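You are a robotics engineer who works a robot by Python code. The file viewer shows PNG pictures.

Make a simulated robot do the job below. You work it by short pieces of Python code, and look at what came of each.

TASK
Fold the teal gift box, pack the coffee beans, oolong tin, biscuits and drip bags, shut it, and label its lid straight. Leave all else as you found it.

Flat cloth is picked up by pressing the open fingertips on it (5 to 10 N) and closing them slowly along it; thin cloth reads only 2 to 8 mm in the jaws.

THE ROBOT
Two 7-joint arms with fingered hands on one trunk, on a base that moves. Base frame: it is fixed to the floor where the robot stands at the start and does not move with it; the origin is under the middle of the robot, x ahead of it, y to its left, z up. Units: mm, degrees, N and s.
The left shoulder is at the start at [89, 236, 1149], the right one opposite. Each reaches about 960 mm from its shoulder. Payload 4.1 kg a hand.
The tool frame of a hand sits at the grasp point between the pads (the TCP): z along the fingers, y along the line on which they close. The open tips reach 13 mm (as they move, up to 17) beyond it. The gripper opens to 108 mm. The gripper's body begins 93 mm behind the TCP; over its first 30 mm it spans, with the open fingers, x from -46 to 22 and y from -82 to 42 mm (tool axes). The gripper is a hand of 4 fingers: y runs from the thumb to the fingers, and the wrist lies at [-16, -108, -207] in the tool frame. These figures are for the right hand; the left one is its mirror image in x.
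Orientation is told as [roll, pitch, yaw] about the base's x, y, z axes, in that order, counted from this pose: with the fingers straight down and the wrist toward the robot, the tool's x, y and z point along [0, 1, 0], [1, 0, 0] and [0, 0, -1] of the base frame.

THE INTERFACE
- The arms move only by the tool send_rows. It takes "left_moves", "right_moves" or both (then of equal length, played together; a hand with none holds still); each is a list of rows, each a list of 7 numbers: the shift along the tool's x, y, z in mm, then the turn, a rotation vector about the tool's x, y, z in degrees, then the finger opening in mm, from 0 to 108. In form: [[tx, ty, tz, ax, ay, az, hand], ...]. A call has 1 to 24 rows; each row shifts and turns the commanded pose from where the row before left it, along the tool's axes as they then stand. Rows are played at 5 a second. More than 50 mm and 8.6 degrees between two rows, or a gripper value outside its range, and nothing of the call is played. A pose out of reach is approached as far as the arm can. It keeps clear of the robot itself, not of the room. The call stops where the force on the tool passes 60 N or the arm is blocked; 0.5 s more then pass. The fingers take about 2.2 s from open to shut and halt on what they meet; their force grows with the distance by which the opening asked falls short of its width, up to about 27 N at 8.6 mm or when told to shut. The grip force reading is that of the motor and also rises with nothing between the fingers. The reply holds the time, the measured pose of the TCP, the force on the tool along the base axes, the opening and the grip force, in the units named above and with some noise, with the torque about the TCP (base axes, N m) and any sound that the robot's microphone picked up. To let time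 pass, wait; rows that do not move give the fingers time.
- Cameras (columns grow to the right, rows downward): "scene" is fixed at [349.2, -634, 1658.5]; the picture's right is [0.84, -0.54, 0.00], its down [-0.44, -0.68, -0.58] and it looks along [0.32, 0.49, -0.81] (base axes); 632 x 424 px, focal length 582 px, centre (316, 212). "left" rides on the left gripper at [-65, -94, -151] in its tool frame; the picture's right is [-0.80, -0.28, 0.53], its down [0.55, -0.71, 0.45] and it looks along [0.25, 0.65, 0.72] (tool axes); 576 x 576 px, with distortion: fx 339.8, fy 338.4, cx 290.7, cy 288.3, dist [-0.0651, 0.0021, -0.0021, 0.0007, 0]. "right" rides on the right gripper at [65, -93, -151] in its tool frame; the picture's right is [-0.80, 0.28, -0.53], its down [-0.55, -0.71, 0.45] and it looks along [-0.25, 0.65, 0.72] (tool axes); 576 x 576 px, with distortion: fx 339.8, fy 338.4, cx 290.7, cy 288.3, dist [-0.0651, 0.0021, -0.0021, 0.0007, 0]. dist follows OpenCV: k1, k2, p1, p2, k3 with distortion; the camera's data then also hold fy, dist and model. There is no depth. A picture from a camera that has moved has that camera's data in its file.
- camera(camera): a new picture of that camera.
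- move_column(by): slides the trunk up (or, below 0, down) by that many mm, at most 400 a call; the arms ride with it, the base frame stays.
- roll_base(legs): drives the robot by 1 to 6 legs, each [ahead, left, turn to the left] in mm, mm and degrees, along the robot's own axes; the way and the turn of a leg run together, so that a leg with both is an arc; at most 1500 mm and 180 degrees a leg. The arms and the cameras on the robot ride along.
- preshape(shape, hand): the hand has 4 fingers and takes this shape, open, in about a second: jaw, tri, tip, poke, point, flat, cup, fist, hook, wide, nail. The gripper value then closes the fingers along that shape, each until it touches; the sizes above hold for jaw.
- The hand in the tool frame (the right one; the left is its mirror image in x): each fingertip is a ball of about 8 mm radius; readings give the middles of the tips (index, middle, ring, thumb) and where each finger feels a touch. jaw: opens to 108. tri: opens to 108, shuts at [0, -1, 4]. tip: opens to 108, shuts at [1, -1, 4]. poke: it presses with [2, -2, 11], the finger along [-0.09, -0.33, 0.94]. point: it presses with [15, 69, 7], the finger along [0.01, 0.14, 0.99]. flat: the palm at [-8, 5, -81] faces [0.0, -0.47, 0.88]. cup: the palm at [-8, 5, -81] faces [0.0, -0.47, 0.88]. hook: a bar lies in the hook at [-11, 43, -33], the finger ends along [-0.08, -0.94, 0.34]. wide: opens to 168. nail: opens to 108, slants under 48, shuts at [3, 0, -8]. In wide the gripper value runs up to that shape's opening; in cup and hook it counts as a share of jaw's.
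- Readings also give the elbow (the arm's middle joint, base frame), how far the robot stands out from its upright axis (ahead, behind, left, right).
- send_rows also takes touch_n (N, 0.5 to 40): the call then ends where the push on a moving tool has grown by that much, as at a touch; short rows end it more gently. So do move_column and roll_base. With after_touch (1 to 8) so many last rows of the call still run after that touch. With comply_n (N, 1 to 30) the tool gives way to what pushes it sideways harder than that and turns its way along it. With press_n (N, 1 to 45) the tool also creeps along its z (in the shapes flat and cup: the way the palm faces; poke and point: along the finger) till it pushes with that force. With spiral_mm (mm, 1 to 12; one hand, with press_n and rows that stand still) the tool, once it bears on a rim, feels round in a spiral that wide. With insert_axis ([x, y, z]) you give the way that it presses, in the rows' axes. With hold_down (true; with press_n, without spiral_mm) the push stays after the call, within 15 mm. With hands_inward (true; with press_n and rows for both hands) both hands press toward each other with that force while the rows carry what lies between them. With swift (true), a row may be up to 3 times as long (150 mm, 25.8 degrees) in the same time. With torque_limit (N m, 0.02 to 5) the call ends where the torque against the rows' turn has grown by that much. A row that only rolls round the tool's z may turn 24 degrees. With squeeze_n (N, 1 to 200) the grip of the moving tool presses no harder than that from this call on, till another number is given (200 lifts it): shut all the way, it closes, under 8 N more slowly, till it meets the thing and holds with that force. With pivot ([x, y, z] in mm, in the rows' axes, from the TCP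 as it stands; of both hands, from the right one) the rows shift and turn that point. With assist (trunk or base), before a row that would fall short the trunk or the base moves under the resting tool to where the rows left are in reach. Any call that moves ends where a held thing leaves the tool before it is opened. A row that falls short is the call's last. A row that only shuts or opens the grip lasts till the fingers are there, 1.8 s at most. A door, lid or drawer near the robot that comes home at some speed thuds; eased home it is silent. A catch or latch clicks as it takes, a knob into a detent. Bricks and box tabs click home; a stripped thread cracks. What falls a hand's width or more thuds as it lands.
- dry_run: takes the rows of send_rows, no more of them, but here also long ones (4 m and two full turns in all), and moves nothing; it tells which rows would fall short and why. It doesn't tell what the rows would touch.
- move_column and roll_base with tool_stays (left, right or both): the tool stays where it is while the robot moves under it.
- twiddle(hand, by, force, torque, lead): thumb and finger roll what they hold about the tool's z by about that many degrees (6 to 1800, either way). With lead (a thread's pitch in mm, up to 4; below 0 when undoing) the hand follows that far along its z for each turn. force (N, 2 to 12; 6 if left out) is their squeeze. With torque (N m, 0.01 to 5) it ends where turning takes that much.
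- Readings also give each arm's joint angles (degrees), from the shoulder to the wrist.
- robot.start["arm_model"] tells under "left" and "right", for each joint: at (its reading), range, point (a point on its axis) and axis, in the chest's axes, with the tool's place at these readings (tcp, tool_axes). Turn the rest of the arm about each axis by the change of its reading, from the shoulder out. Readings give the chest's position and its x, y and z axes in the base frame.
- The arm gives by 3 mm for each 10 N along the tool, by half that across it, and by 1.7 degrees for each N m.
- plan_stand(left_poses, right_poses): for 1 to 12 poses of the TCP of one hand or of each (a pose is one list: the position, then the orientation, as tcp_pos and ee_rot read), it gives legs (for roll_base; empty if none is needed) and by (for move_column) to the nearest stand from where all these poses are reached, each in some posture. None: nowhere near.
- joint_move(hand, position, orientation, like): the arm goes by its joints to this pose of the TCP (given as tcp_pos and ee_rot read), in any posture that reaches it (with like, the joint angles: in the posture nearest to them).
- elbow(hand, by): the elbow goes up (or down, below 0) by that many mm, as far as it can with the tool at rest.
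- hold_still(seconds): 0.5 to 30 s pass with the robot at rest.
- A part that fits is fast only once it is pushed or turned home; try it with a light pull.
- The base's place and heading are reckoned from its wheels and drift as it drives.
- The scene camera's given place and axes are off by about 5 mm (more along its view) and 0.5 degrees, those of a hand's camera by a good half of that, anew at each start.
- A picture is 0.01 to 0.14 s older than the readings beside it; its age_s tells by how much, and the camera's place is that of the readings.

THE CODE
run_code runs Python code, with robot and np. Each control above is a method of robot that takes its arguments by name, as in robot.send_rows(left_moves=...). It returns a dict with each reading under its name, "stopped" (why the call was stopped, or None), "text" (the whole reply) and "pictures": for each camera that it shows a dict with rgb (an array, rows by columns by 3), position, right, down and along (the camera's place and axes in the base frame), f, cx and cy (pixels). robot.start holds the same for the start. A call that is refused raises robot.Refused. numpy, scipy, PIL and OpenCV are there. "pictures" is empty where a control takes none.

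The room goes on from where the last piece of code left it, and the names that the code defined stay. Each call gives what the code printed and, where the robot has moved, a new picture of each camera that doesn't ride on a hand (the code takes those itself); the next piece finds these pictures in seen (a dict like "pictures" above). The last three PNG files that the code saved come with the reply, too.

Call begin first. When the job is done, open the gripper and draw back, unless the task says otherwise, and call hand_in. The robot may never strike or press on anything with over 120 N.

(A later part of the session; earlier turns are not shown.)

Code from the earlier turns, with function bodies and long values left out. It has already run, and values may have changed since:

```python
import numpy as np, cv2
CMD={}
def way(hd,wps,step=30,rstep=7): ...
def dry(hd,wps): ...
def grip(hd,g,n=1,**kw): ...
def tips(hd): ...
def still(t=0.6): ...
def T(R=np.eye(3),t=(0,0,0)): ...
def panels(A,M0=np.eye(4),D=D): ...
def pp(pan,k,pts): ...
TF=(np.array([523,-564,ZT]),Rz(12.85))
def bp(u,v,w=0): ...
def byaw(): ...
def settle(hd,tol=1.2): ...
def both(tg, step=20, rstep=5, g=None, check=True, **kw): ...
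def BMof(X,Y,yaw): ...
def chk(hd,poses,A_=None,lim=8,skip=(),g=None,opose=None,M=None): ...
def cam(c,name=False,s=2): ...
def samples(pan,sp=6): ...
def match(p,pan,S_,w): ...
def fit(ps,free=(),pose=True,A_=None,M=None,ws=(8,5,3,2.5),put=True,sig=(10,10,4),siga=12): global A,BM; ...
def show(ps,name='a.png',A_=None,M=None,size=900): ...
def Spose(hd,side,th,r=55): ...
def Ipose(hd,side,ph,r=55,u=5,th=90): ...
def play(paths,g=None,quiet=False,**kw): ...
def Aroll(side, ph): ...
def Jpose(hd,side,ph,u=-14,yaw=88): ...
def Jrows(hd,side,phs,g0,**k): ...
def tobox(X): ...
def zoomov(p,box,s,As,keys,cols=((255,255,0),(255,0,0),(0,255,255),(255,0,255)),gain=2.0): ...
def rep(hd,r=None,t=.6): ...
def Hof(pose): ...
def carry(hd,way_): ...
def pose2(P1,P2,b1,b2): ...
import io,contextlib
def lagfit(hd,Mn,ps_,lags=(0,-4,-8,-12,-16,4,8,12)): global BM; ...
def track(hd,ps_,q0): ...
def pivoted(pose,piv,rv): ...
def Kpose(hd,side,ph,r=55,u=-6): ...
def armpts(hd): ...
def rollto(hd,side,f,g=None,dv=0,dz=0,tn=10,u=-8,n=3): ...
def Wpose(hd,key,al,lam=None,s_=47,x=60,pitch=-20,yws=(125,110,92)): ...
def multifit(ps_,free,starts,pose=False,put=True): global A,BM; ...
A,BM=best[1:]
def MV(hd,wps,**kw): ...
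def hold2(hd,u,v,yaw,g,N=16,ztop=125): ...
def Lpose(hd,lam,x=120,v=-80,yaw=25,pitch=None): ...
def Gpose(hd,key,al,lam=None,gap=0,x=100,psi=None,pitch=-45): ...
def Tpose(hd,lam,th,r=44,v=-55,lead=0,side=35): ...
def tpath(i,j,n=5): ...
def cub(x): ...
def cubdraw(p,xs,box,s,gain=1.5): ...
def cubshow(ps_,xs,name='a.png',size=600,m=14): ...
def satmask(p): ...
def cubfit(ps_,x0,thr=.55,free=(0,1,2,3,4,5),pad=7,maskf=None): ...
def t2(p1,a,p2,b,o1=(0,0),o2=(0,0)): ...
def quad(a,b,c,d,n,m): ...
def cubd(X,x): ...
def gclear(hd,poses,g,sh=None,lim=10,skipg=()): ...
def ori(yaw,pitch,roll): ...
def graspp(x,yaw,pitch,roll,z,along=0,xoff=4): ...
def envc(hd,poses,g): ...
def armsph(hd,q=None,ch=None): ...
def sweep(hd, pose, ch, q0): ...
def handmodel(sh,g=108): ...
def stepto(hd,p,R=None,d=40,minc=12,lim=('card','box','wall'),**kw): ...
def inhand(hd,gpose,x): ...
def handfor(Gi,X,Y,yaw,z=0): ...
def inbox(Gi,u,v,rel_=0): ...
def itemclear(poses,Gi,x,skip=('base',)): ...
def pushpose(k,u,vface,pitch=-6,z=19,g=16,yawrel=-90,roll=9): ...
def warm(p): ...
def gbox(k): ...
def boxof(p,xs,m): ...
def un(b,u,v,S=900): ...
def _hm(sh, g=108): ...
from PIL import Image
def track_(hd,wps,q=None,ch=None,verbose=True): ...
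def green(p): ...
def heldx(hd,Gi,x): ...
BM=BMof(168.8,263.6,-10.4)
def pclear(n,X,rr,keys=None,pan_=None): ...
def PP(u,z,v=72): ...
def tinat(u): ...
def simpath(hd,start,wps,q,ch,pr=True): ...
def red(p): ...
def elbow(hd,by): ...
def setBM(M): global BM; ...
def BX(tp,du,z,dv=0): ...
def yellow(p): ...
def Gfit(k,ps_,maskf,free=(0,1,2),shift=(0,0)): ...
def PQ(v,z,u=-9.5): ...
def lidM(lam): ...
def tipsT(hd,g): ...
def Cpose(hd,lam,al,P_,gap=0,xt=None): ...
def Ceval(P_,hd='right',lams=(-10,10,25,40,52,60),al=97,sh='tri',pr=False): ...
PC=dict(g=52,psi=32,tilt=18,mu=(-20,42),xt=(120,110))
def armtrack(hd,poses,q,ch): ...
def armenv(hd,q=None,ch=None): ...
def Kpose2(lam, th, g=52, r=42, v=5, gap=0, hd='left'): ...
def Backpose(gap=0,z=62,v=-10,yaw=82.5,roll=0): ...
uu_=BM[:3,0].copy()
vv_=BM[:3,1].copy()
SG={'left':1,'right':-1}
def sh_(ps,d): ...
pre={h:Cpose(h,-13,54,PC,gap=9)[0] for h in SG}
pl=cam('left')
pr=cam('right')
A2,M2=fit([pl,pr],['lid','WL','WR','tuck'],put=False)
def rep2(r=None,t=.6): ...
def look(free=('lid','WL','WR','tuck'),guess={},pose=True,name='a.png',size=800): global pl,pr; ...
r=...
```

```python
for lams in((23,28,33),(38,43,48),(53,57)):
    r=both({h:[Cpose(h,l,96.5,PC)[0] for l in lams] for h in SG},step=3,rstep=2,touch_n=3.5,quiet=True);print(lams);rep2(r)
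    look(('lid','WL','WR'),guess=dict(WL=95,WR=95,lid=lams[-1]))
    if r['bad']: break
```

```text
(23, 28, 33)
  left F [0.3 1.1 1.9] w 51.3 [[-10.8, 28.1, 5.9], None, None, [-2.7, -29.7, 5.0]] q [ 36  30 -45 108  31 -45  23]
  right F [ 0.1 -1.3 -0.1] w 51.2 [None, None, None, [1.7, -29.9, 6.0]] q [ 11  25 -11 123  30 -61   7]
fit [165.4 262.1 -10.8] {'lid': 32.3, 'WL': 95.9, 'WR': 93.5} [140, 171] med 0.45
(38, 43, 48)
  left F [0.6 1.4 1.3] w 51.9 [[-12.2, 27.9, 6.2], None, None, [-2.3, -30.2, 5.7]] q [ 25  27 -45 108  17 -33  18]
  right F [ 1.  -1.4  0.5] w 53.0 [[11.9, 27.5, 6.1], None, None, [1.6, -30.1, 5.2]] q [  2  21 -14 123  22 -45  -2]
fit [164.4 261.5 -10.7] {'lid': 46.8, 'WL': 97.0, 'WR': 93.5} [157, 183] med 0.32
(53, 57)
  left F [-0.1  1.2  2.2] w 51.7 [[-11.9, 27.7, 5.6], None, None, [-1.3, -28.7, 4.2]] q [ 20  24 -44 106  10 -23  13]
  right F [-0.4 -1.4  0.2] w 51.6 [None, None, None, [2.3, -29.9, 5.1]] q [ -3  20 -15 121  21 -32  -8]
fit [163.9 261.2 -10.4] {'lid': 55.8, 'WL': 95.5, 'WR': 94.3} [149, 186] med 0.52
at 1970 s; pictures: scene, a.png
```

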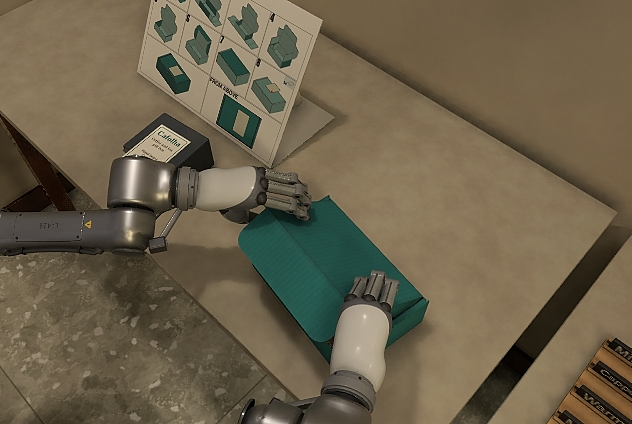

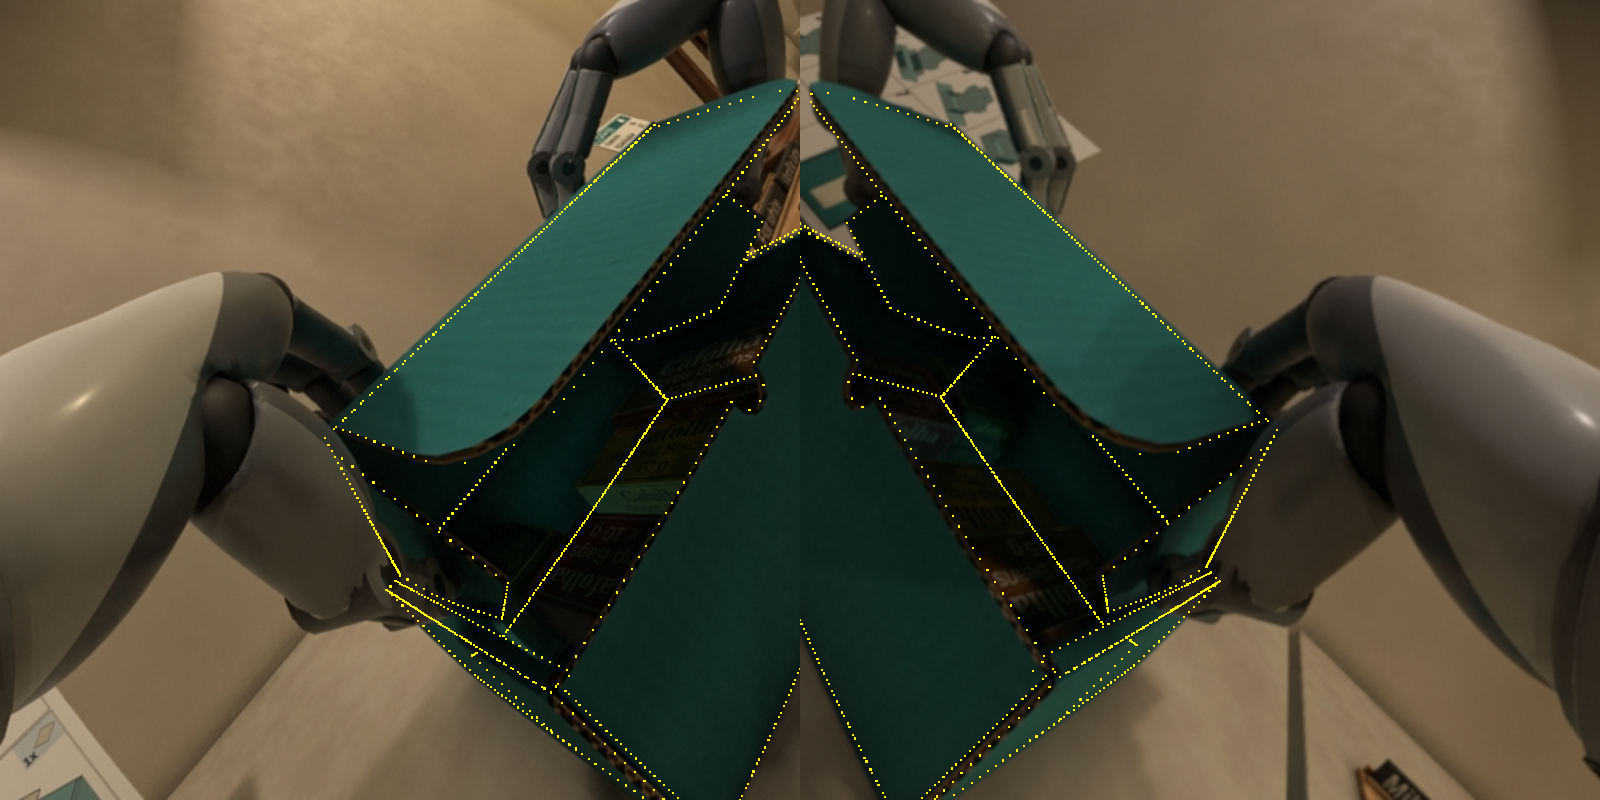

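```python
r=both({h:[Cpose(h,57.5,78,PC)[0]] for h in SG},step=2,rstep=2,touch_n=4,quiet=True);rep2(r)
look(('lid','WL','WR'),guess=dict(WL=89,WR=89,lid=57),name=None)
r=both({h:[Cpose(h,l,78,PC)[0] for l in(60,62)] for h in SG},step=2,rstep=2,touch_n=4,quiet=True);rep2(r)
look(('lid','WL','WR'),guess=dict(WL=89,WR=89,lid=61),name=None)
r=both({h:[Cpose(h,l,78,PC)[0] for l in(58,54)] for h in SG},step=2,rstep=2,touch_n=4,quiet=True);rep2(r,1.5)
look(('lid','WL','WR'),guess=dict(WL=89,WR=89,lid=59))
```

```text
left F [ 0.8 -0.7  1.8] w 51.2 [[-10.4, 28.0, 5.9], None, None, None] q [ 19  25 -43 106  10 -22  13]
  right F [0.1 0.  0.1] w 52.5 [[11.4, 26.9, 6.1], None, None, None] q [ -4  22 -14 121  22 -31  -8]
fit [163.7 262.8 -10.3] {'lid': 56.4, 'WL': 89.6, 'WR': 88.7} [163, 186] med 0.58
  left F [ 0.1 -0.5  2. ] w 51.5 [[-9.9, 28.6, 6.3], None, None, None] q [ 17  25 -43 105   9 -19  11]
  right F [ 0.3 -0.1 -0.1] w 52.5 None q [ -5  22 -15 120  22 -26 -10]
fit [163.8 261.  -10.8] {'lid': 61.3, 'WL': 88.4, 'WR': 90.0} [174, 167] med 0.47
  left F [ 0.  -0.2  0.1] w 51.5 None q [ 21  27 -44 107  13 -26  15]
  right F [-0.1  0.1  0.2] w 52.5 None q [ -2  22 -14 122  22 -35  -6]
fit [164.7 262.2 -10.2] {'lid': 58.6, 'WL': 90.0, 'WR': 89.9} [95, 108] med 0.63
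at 1980 s; pictures: scene, a.png
```

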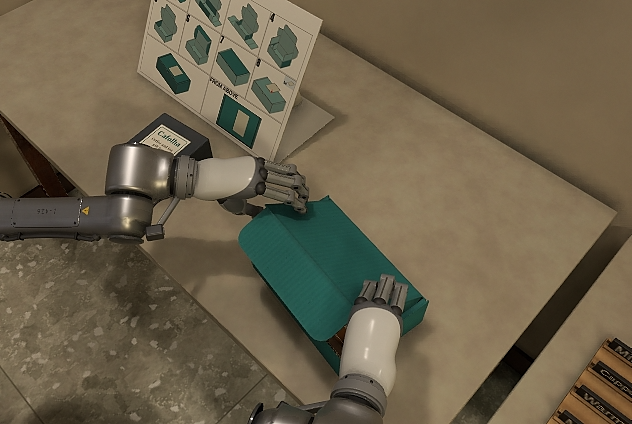

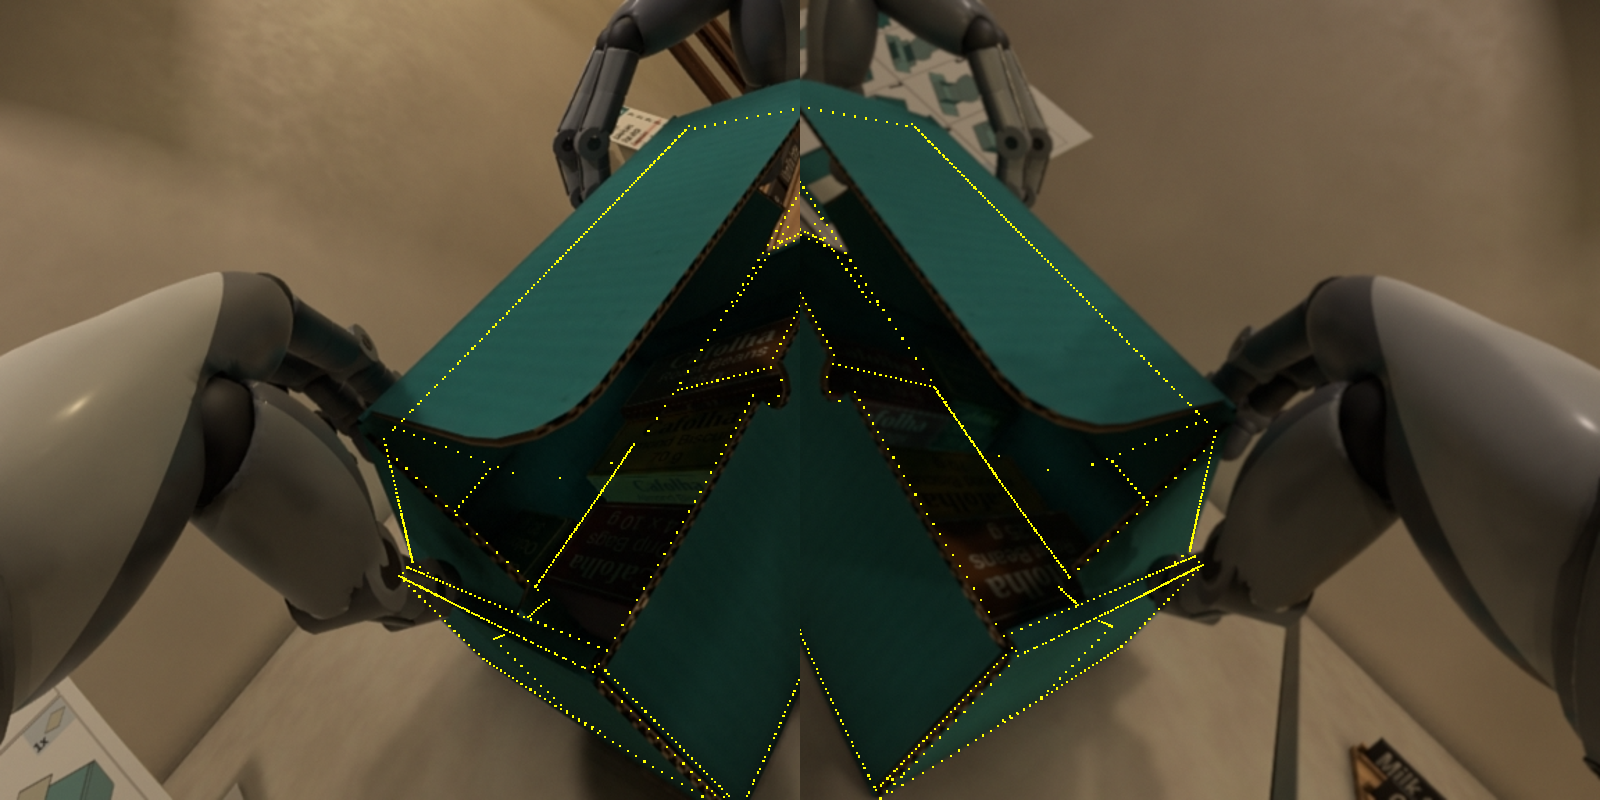

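```python
setBM(BMof(164.3,261.8,-10.55))
multifit([pl,pr],['lid'],[(50,),(52,),(54,),(56,)])
r=both({h:[Cpose(h,l,78,PC)[0] for l in(52,49.5)] for h in SG},step=2,rstep=2,touch_n=4,quiet=True);rep2(r,2.)
pl=cam('left');pr=cam('right');multifit([pl,pr],['lid'],[(47,),(49,),(51,),(53,),(55,)]);show([pl,pr],size=800)
```

```text
best 323 {'lid': 55.2} [164.3 261.8]
  left F [ 0.   0.  -0.1] w 51.5 None q [ 24  28 -44 108  16 -30  17]
  right F [-0.1  0.1  0.1] w 52.5 None q [  0  23 -13 123  24 -41  -3]
best 279 {'lid': 55.0} [164.3 261.8]
at 1984 s; pictures: scene, a.png
```

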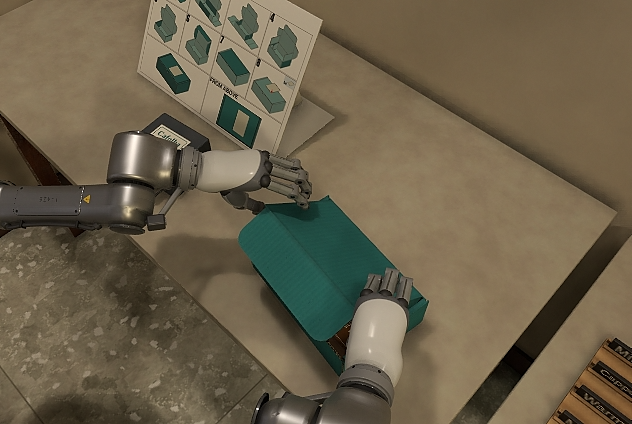

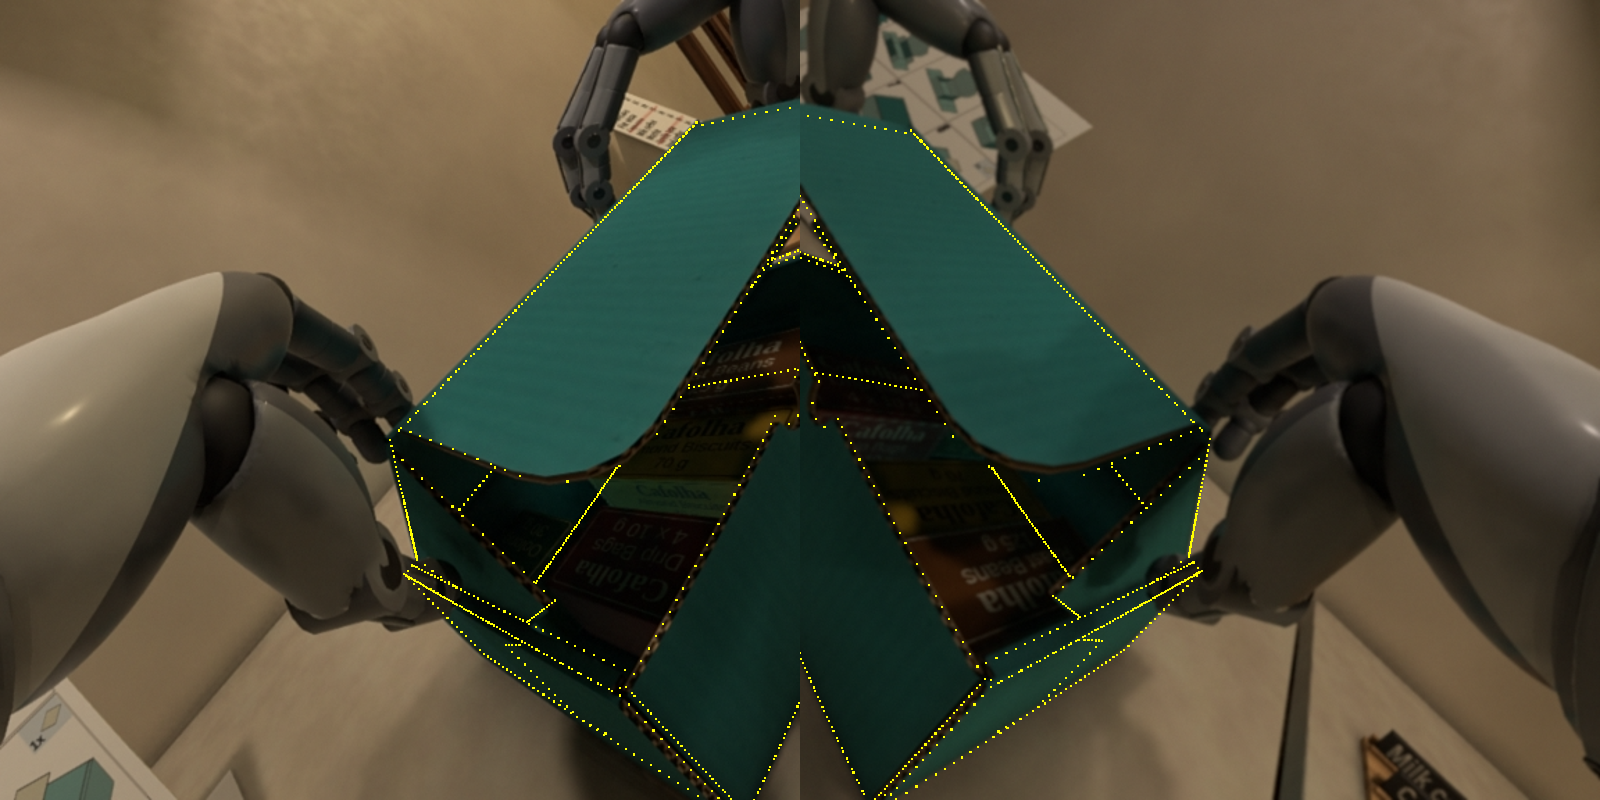

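```python
A.update(WL=89.5,WR=89.5,tuck=60.)
r=both({h:[sh_(CMD[h],SG[h]*25*vv_+[0,0,20]),sh_(CMD[h],SG[h]*45*vv_+[0,0,85])] for h in SG},step=8,touch_n=3,quiet=True);print(r['bad'])
h='right';grip(h,108,2)
bk=Backpose(gap=8,z=64,v=-5)
wps=[(bp(90,-90,215),ori(byaw()+55,-10,0)),sh_(bk,[0,0,90]+12*uu_),bk]
print(chk(h,way(h,wps,10,4),lim=25));o=track_(h,wps,verbose=False);print(o[-1],min(x[3] for x in o),[int(x[2][5]) for x in o[::2]]);dry(h,wps);
```

```text
False
right grip 108 -> 106.0 0.0 [[8.3, 59.4, 4.1], [-9.1, 61.7, 4.7], [-27.0, 61.6, 0.3], [-7.0, -61.0, 2.5]]
{'B': (8.0, 'i2', 33), 'lid': (9.0, 'i1', 33)}
(array([265., 238.,  64.]), np.float64(0.0), array([ 50.,  27., -36.,  68.,  74., -68., -44.]), 47, 351, 79, 423) 17 [-54, -62, -69, -71, -75, -71]
every row is in reach
right fingertips at the last pose, as now bent (base frame): [[725.0, -208.0, 840.0], [743.0, -208.0, 840.0], [761.0, -210.0, 843.0], [730.0, -330.0, 842.0]]
at 1990 s; pictures: scene
```

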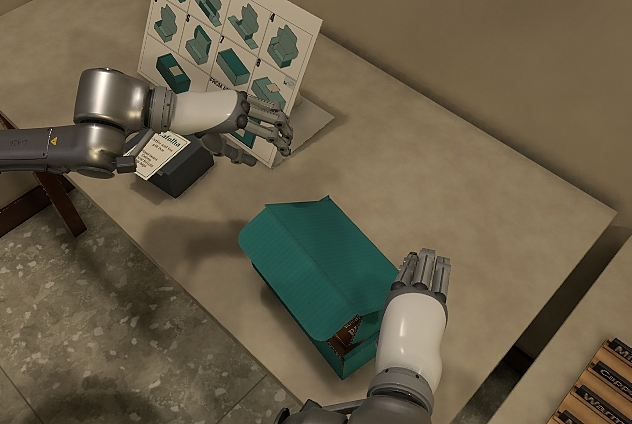

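```python
for w in wps[:2]: stepto(h,*w,d=70,minc=30)
MV(h,[bk],step=8,touch_n=3,allow=4);settle(h)
h='left';grip(h,56,2)
k0=Kpose2(55,48,56,gap=8)[0]
wps=[(bp(-90,90,245),ori(byaw()-15,-10,0)),sh_(k0,[0,0,45]-10*uu_),k0]
print(chk(h,way(h,wps,10,4),lim=25));o=track_(h,wps+[Kpose2(58,90,56)[0],Kpose2(65,112,56)[0],Kpose2(70,106,56)[0]],verbose=False);print(o[-1],min(x[3] for x in o),[int(x[2][1]) for x in o[::2]]);dry(h,wps+[Kpose2(58,90,56)[0],Kpose2(65,112,56)[0],Kpose2(70,106,56)[0]]);
pr=cam('right');Image.fromarray(pr['rgb']).save('a.png')
```

```text
[237. 158. 214.] {'card': 492, 'wall': 446, 'box': 176, 'cam': 416, 'disp': 554, 'table': 244} elbow [-153.  -78.  273.] [ 38.  41. -22. 103.  61. -70.  -5.]
[278. 237. 155.] {'card': 366, 'wall': 351, 'box': 145, 'cam': 408, 'disp': 461, 'table': 246} elbow [-64.  13. 317.] [ 54.  30. -33.  74.  75. -76. -37.]
left grip 56 -> 55.0 0.1 [[-7.8, 34.7, 4.4], [9.7, 36.4, 4.3], [26.4, 35.8, -0.2], [3.0, -35.7, 2.7]]
{'lid': (8.0, 'itip', 25), 'tuck': (9.0, 'ttip', 25)}
(array([116., 273., 109.]), np.float64(0.0), array([ 35.,  12., -71.,  99., -29., -76.,  78.]), 35, 387, 62, 175) 9 [34, 28, 21, 11, 6, 8, 11]
every row is in reach
left fingertips at the last pose, as now bent (base frame): [[606.0, -277.0, 902.0], [606.0, -259.0, 903.0], [604.0, -242.0, 906.0], [544.0, -269.0, 868.0]]
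at 2004 s; pictures: scene, a.png
```

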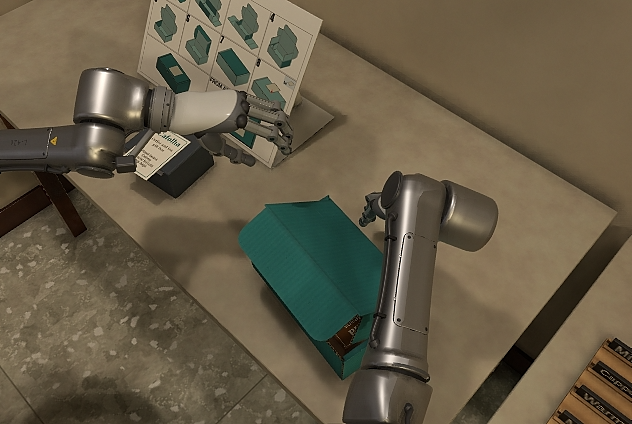

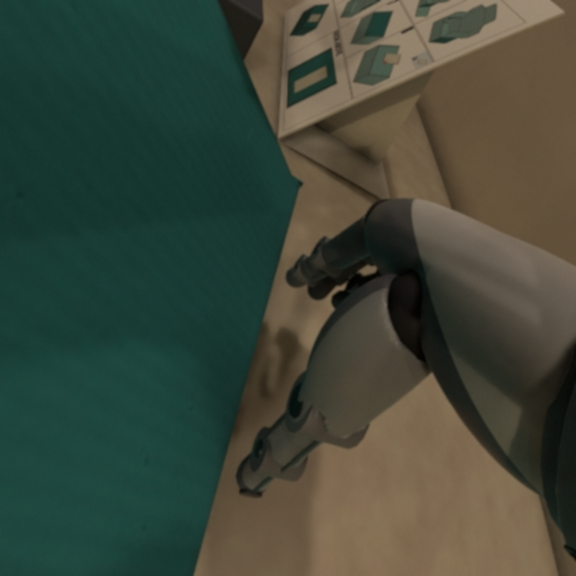

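```python
MV('right',[Backpose(gap=1.5,z=64,v=-5)],step=1.5,touch_n=1.5,allow=-3)
h='left'
for w in wps[:2]: stepto(h,*w,d=60,minc=30)
MV(h,[k0],step=6,touch_n=3,allow=4);settle(h);rep2()
pl=cam('left');sc=cam('scene')
fit([pl],['lid','tuck'],put=False);fit([sc],['lid','tuck'],put=False);show([pl,sc],size=800)
```

```text
[ 90. 364. 244.] {'card': 376, 'wall': 616, 'box': 214, 'cam': 610, 'disp': 158, 'table': 172} elbow [-114.  700.  226.] [ 41.  22. -48. 128.  16. -97.  48.]
[ 99. 275. 216.] {'card': 359, 'wall': 603, 'box': 174, 'cam': 533, 'disp': 151, 'table': 186} elbow [-75. 605. 254.] [  52.   10.  -58.  112.   14. -105.   68.]
  left F [ 0.   0.2 -0. ] w 55.2 None q [ 51  13 -63 108  14 -97  72]
  right F [ 0.3  0.1 -0.2] w 106.0 None q [ 47  28 -35  72  72 -69 -42]
fit [165.5 263.2 -10.7] {'lid': 55.9, 'tuck': 53.2} [108] med 0.23
fit [166.4 269.5  -9. ] {'lid': 55.9, 'tuck': 60.5} [57] med 0.26
at 2016 s; pictures: scene, a.png
```

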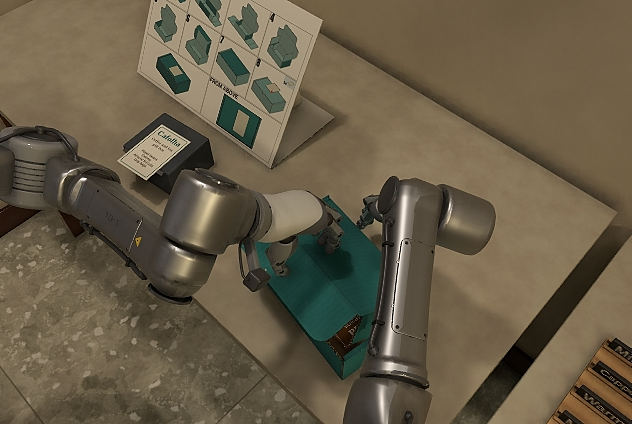

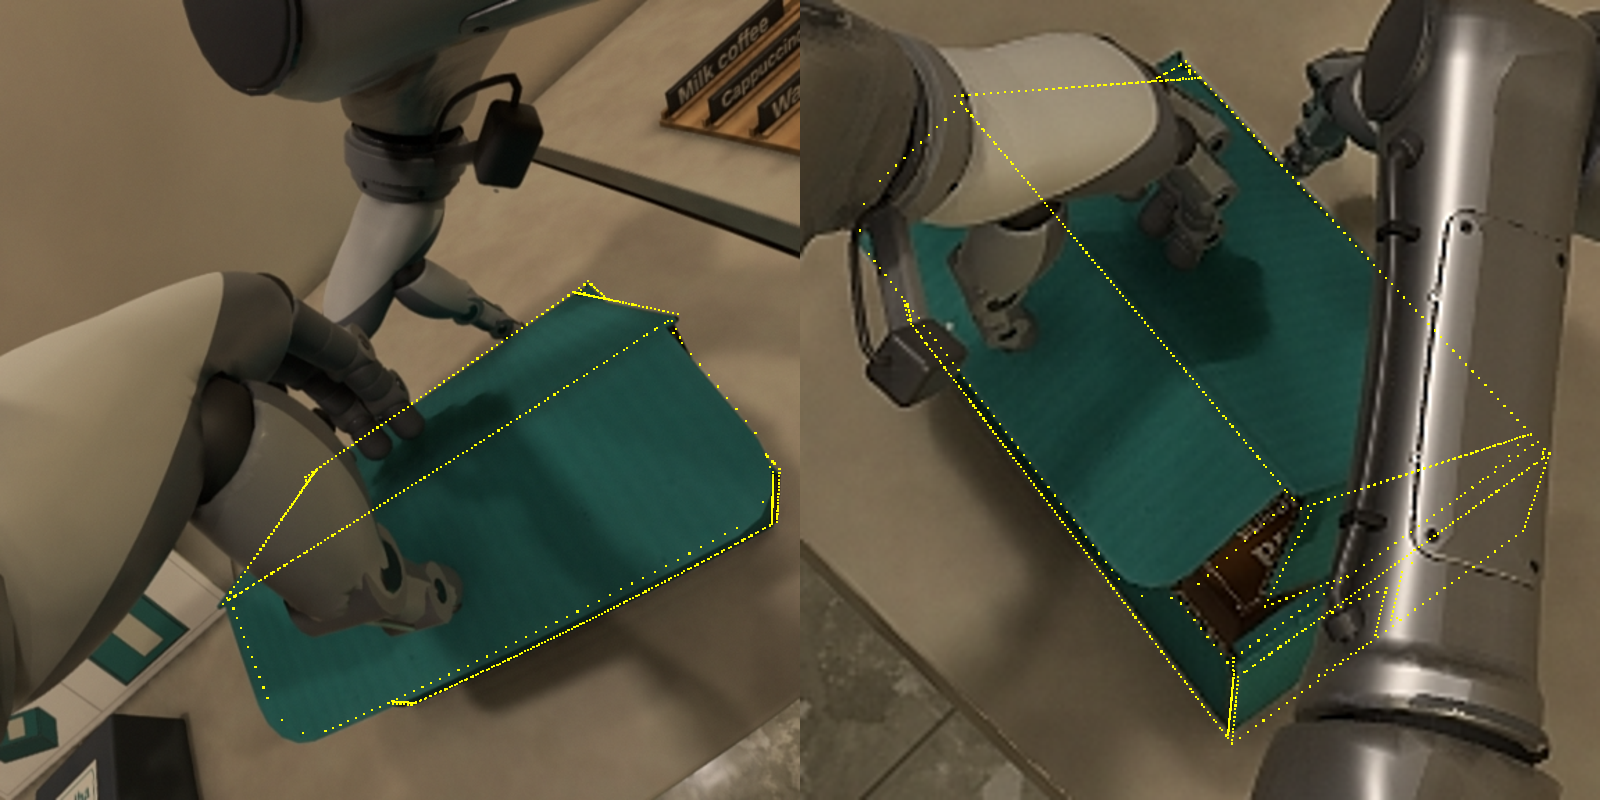

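```python
A.update(lid=55.9,tuck=54.)
def K(lam,th,gap=2,r=42): return Kpose2(lam,th,56,r=r,gap=gap)[0]
for ths in((56,65,75),(83,92)):
    r=play({'left':way('left',[K(56,t) for t in ths],3,2)},touch_n=6,quiet=True);print(ths);rep2(r)
    if r['bad']: break
pl=cam('left');sc=cam('scene')
multifit([pl],['lid','tuck'],[(l,t) for l in(55,58,61) for t in(80,86,92)]);show([pl,sc],size=800)
```

```text
(56, 65, 75)
  left F [-1.5 -0.4  1.5] w 56.5 [None, None, None, [4.3, -33.5, 9.2]] q [ 49  14 -69 108   3 -92  75]
  right F [ 0.3 -0.1 -0.3] w 106.0 None q [ 48  28 -35  72  72 -69 -42]
(83, 92)
  left F [-2.6  0.3  2.4] w 56.7 [None, None, None, [4.4, -32.1, 8.7]] q [ 47  15 -71 106  -4 -88  78]
  right F [ 0.8 -0.2  0. ] w 106.0 [[17.6, 53.3, -10.8], None, None, None] q [ 48  28 -35  72  72 -69 -42]
best 115 {'lid': 57.1, 'tuck': 89.2} [164.3 261.8]
at 2021 s; pictures: scene, a.png
```

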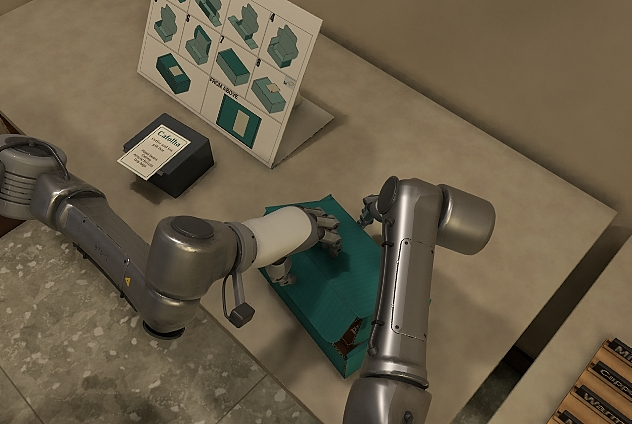

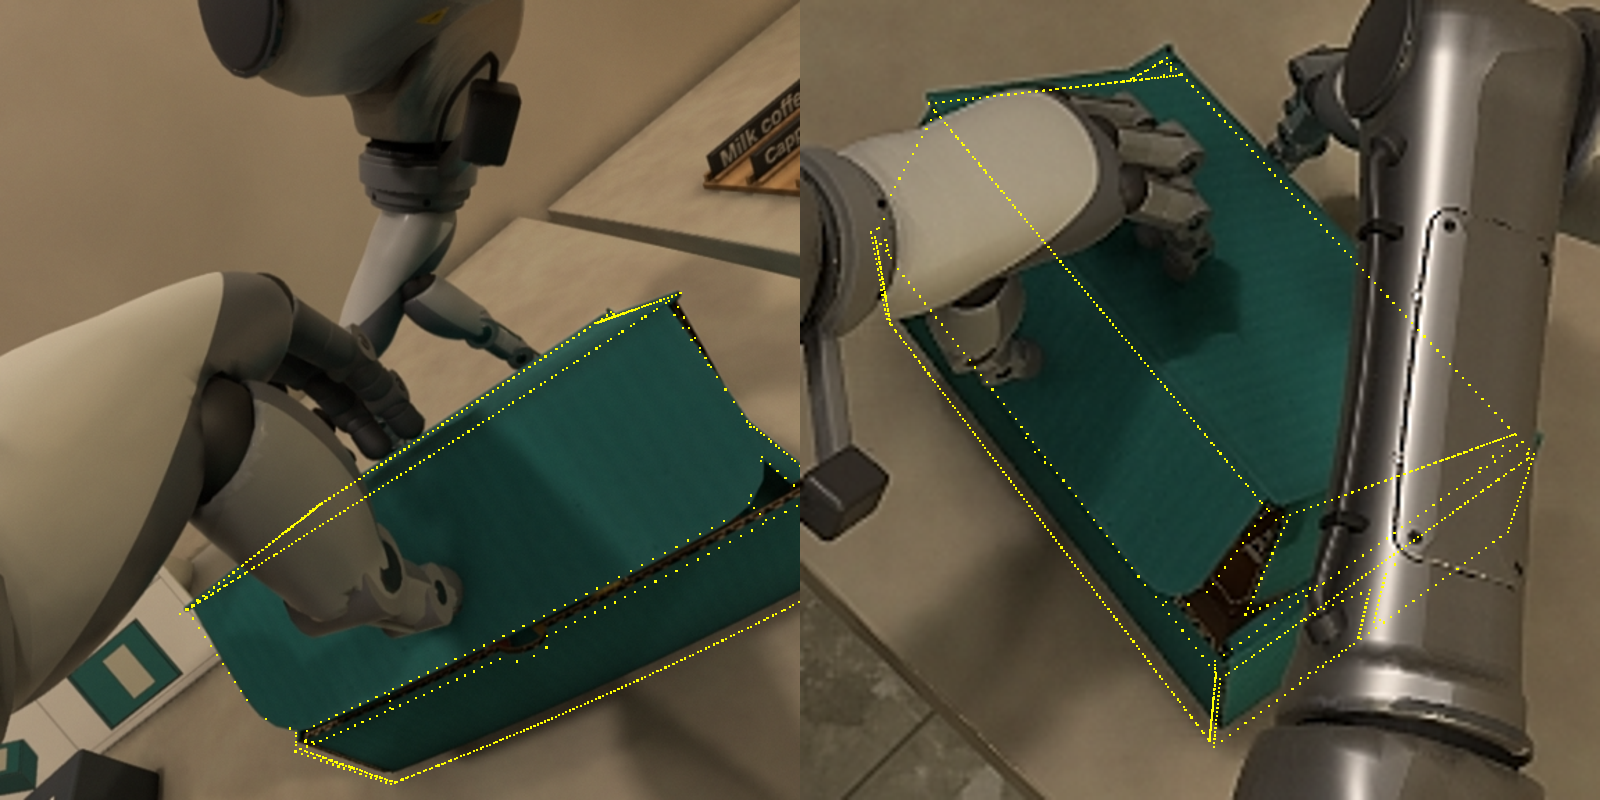

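```python
def lookL(starts,free=('lid','tuck'),du=(0,),name='a.png'):
    global pl,sc,BM
    pl=cam('left');sc=cam('scene');best=None
    for d in du:
      for st in starts:
        M=T(np.eye(3),d*uu_)@BM
        with contextlib.redirect_stdout(io.StringIO()): A2,M2=fit([pl],list(free),A_={**A,**dict(zip(free,st))},M=M,put=False,sig=(4,2,1))
        pan_=panels(A2,M2);m=match(pl,pan_,samples(pan_),2);n=0 if m is None else len(m[0])
        if best is None or n>best[0]: best=(n,A2,M2)
    A.update(best[1]);setBM(best[2]);print(best[0],{k:round(A[k],1) for k in free},BM[:2,3],round(byaw(),1))
    if name: show([pl,sc],name=name,size=800)
lookL([(57,86),(58,90)],du=(3,5),name=None)
r=play({'left':way('left',[K(57,t) for t in (97,103,110)],2.5,2)},touch_n=6,quiet=True);rep2(r)
lookL([(57,103),(57,108),(59,106)],du=(0,2))
```

```text
123 {'lid': 58.4, 'tuck': 82.4} [170.6 260.2] -10.7
  left F [-4.7  0.7  2.8] w 56.0 [None, None, None, [3.1, -30.2, 5.6]] q [ 47  15 -72 103  -6 -85  78]
  right F [2.3 0.8 0.3] w 105.9 [[15.9, 51.8, -11.1], None, None, [2.1, -57.8, -12.2]] q [ 48  28 -35  72  72 -69 -42]
161 {'lid': 58.8, 'tuck': 109.4} [170.6 260.3] -10.6
at 2024 s; pictures: scene, a.png
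```

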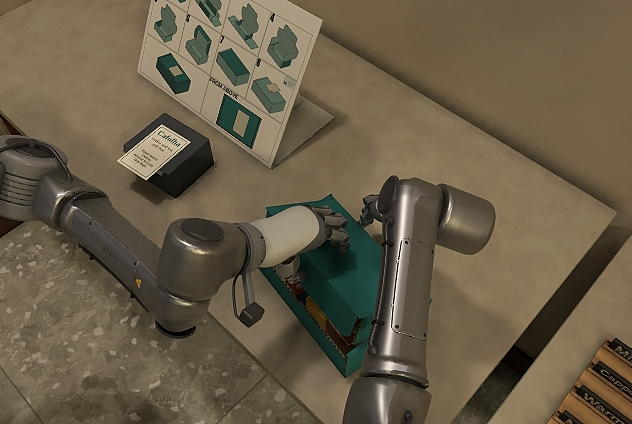

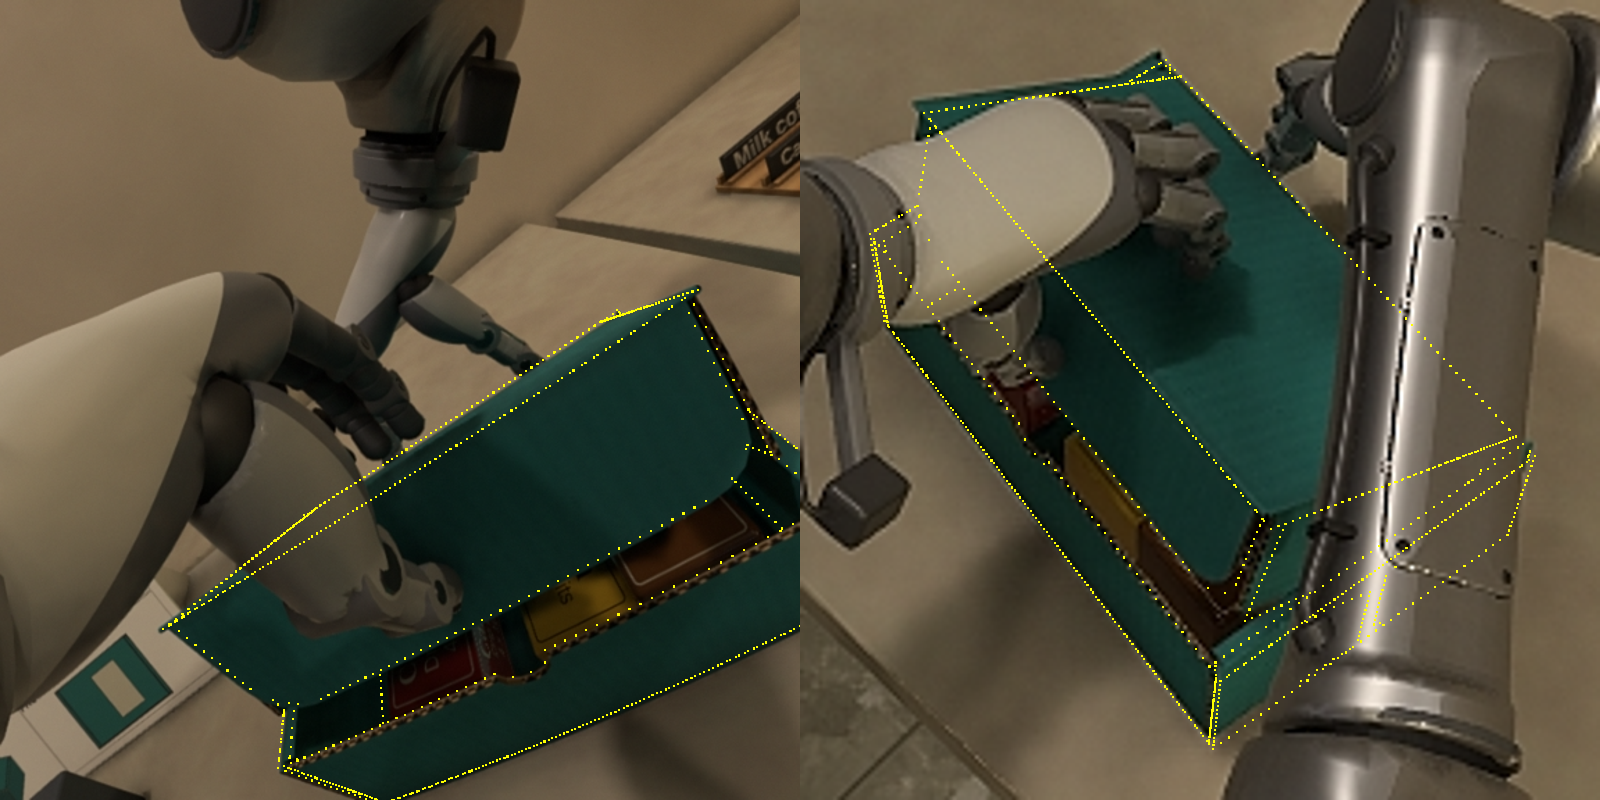

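```python
r=play({'left':way('left',[K(60,110,1),K(63,110,0),K(66,109,0),K(68.5,107,0)],2.5,2)},touch_n=4,quiet=True);rep2(r)
lookL([(67,106),(69,106),(71,104)],du=(0,))
print(tobox(pp(panels(A,BM),'tuck',[(68.4,0,-2)])).round(),tobox(tips('left')).round())
```

```text
left F [-2.1 -0.3  1.7] w 56.3 [None, None, None, [2.6, -30.1, 7.4]] q [ 43  16 -78 100 -21 -80  85]
  right F [ 1.7 -0.5  0.1] w 101.6 [[15.5, 54.7, -11.1], None, None, [1.8, -57.4, -12.9]] q [ 48  28 -35  72  72 -69 -42]
136 {'lid': 66.3, 'tuck': 105.9} [170.5 260. ] -10.8
[[-74.  -0.  72.]] [[-15.  -8. 127.]
 [-15.  11. 127.]
 [-18.  27. 131.]
 [-80.   5.  93.]]
at 2027 s; pictures: scene, a.png
```

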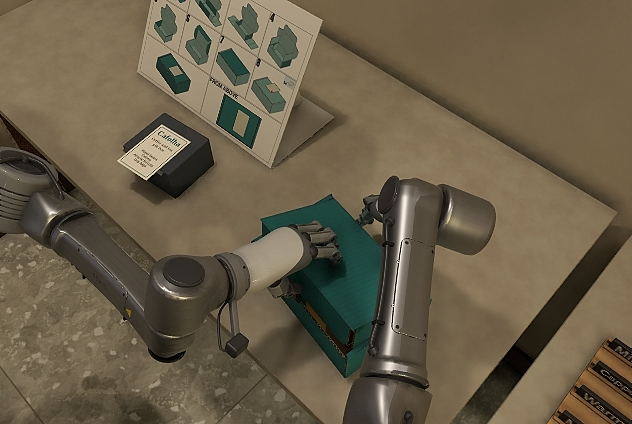

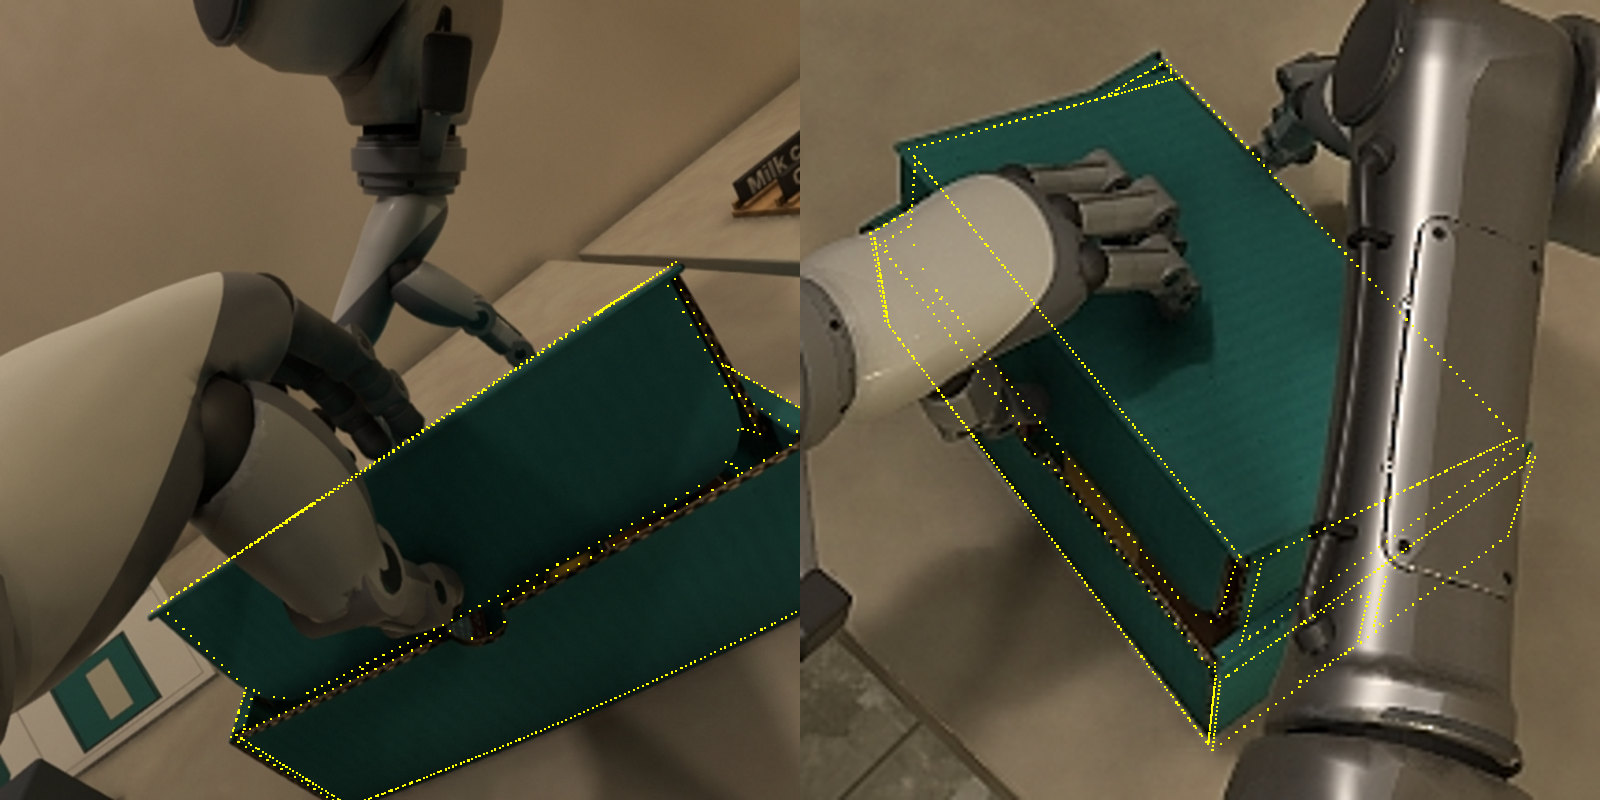

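```python
seq=[(70,106,38),(72,104,33),(74,102,27),(76,100,22)]
for l,t,r_ in seq: print(Kpose2(l,t,56,r=r_,gap=0)[1])
r=play({'left':way('left',[K(l,t,0,r_) for l,t,r_ in seq],2.5,2)},touch_n=6,quiet=True);rep2(r)
lookL([(73,102),(75,100),(77,100)],du=(0,))
print(tobox(pp(panels(A,BM),'tuck',[(68.4,0,-2)])).round(),tobox(tips('left')).round())
```

```text
{'pitch': np.float64(-25.405984666323274), 'xi': np.float64(104.73891068440977), 'th': array([-79.,   5.,  93.])}
{'pitch': np.float64(-22.22241345683291), 'xi': np.float64(103.07756780510842), 'th': array([-81.,   5.,  93.])}
{'pitch': np.float64(-18.327286230000425), 'xi': np.float64(101.25592283817814), 'th': array([-82.,   5.,  94.])}
{'pitch': np.float64(-15.58323867343972), 'xi': np.float64(100.13790763512415), 'th': array([-83.,   5.,  94.])}
  left F [-2.3 -0.3  3. ] w 56.5 [[-8.9, 30.5, 9.9], [8.1, 35.4, 13.4], None, [4.5, -30.5, 5.6]] q [ 46  15 -73 102  -5 -83  79]
  right F [ 1.5 -0.4 -0.2] w 101.4 [[16.1, 55.5, -10.9], None, None, [2.2, -56.9, -12.1]] q [ 48  28 -35  72  72 -69 -42]
91 {'lid': 75.2, 'tuck': 95.5} [171.5 261.3] -10.7
[[-84.   0.  50.]] [[-16.  -8. 111.]
 [-14.  10. 112.]
 [-20.  28. 114.]
 [-86.   5.  93.]]
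at 2032 s; pictures: scene, a.png
```

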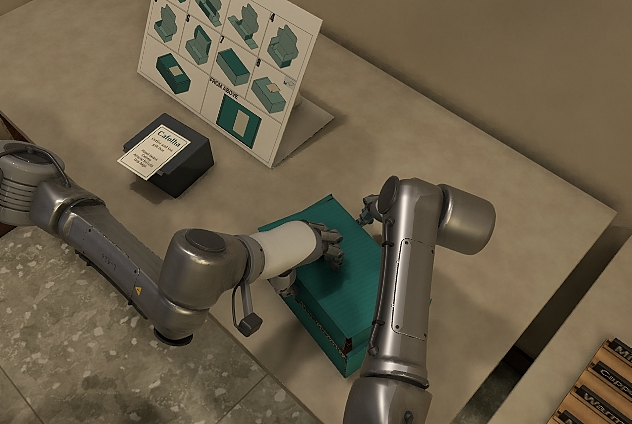

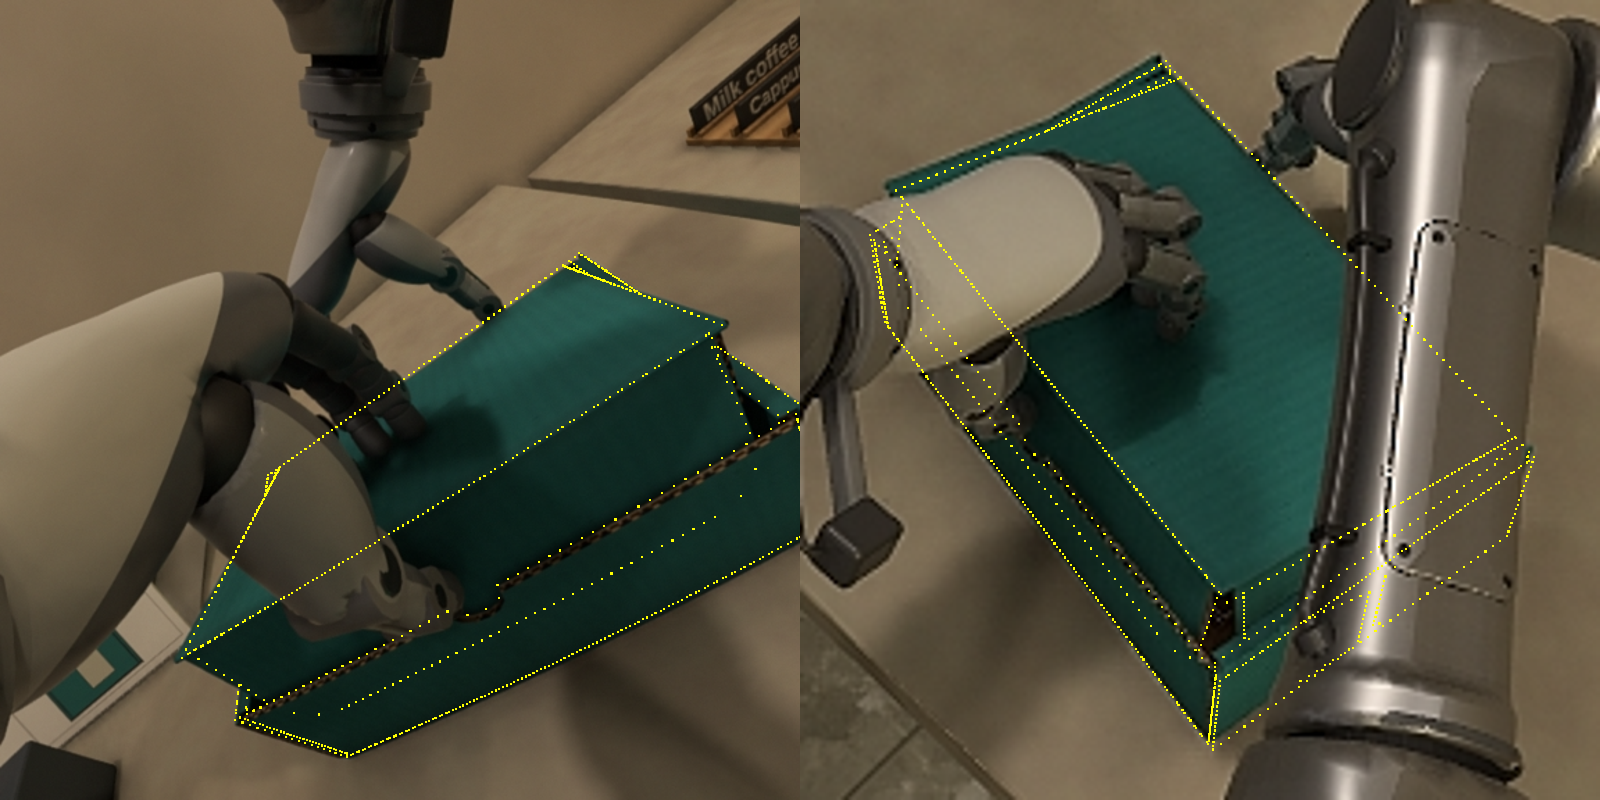

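```python
it_,tt_=tipsT('left',56)
cur=CMD['left'];ip=cur[0]+cur[1]@it_
def Ipose2(X,pitch): R=ori(byaw(),pitch,0);return (np.array(X)-R@it_,R)
r=play({'left':way('left',[Ipose2(ip-2*uu_,-8),Ipose2(ip-4*uu_,0),Ipose2(ip-4*uu_,10)],3,2)},touch_n=5,quiet=True);rep2(r)
lookL([(73,97),(75,97)],du=(0,),name=None)
ib=tobox(ip-4*uu_)[0];print(ib)
r=play({'left':way('left',[Ipose2(bp(ib[0]-2.5,ib[1],100),10),Ipose2(bp(ib[0]-3.5,ib[1],91),10)],2,2)},touch_n=7,quiet=True);rep2(r)
lookL([(84,92),(86,92),(88,90)],du=(0,))
print(tobox(tips('left')).round(1))
```

```text
left F [ 0.  -0.1  1.3] w 55.2 [None, [13.3, 33.1, 13.1], None, None] q [ 54  12 -62  97  28 -93  69]
  right F [0.5 0.1 0.2] w 105.9 None q [ 47  28 -35  72  72 -69 -42]
75 {'lid': 77.2, 'tuck': 91.7} [169.6 261. ] -10.7
[-16.6  -7.6 110.7]
  left F [-0.   0.8  2.1] w 55.3 [[-14.3, 36.3, 13.1], None, None, None] q [ 52  12 -64  96  27 -92  69]
  right F [-0.2  0.3 -0.2] w 105.9 None q [ 47  28 -35  72  72 -69 -42]
70 {'lid': 85.1, 'tuck': 90.7} [170.7 257.9] -10.5
[[-21.5  -5.3  93. ]
 [-22.   12.9  91.5]
 [-20.5  31.3  96.2]
 [-91.4   7.4 104.2]]
at 2041 s; pictures: scene, a.png
```

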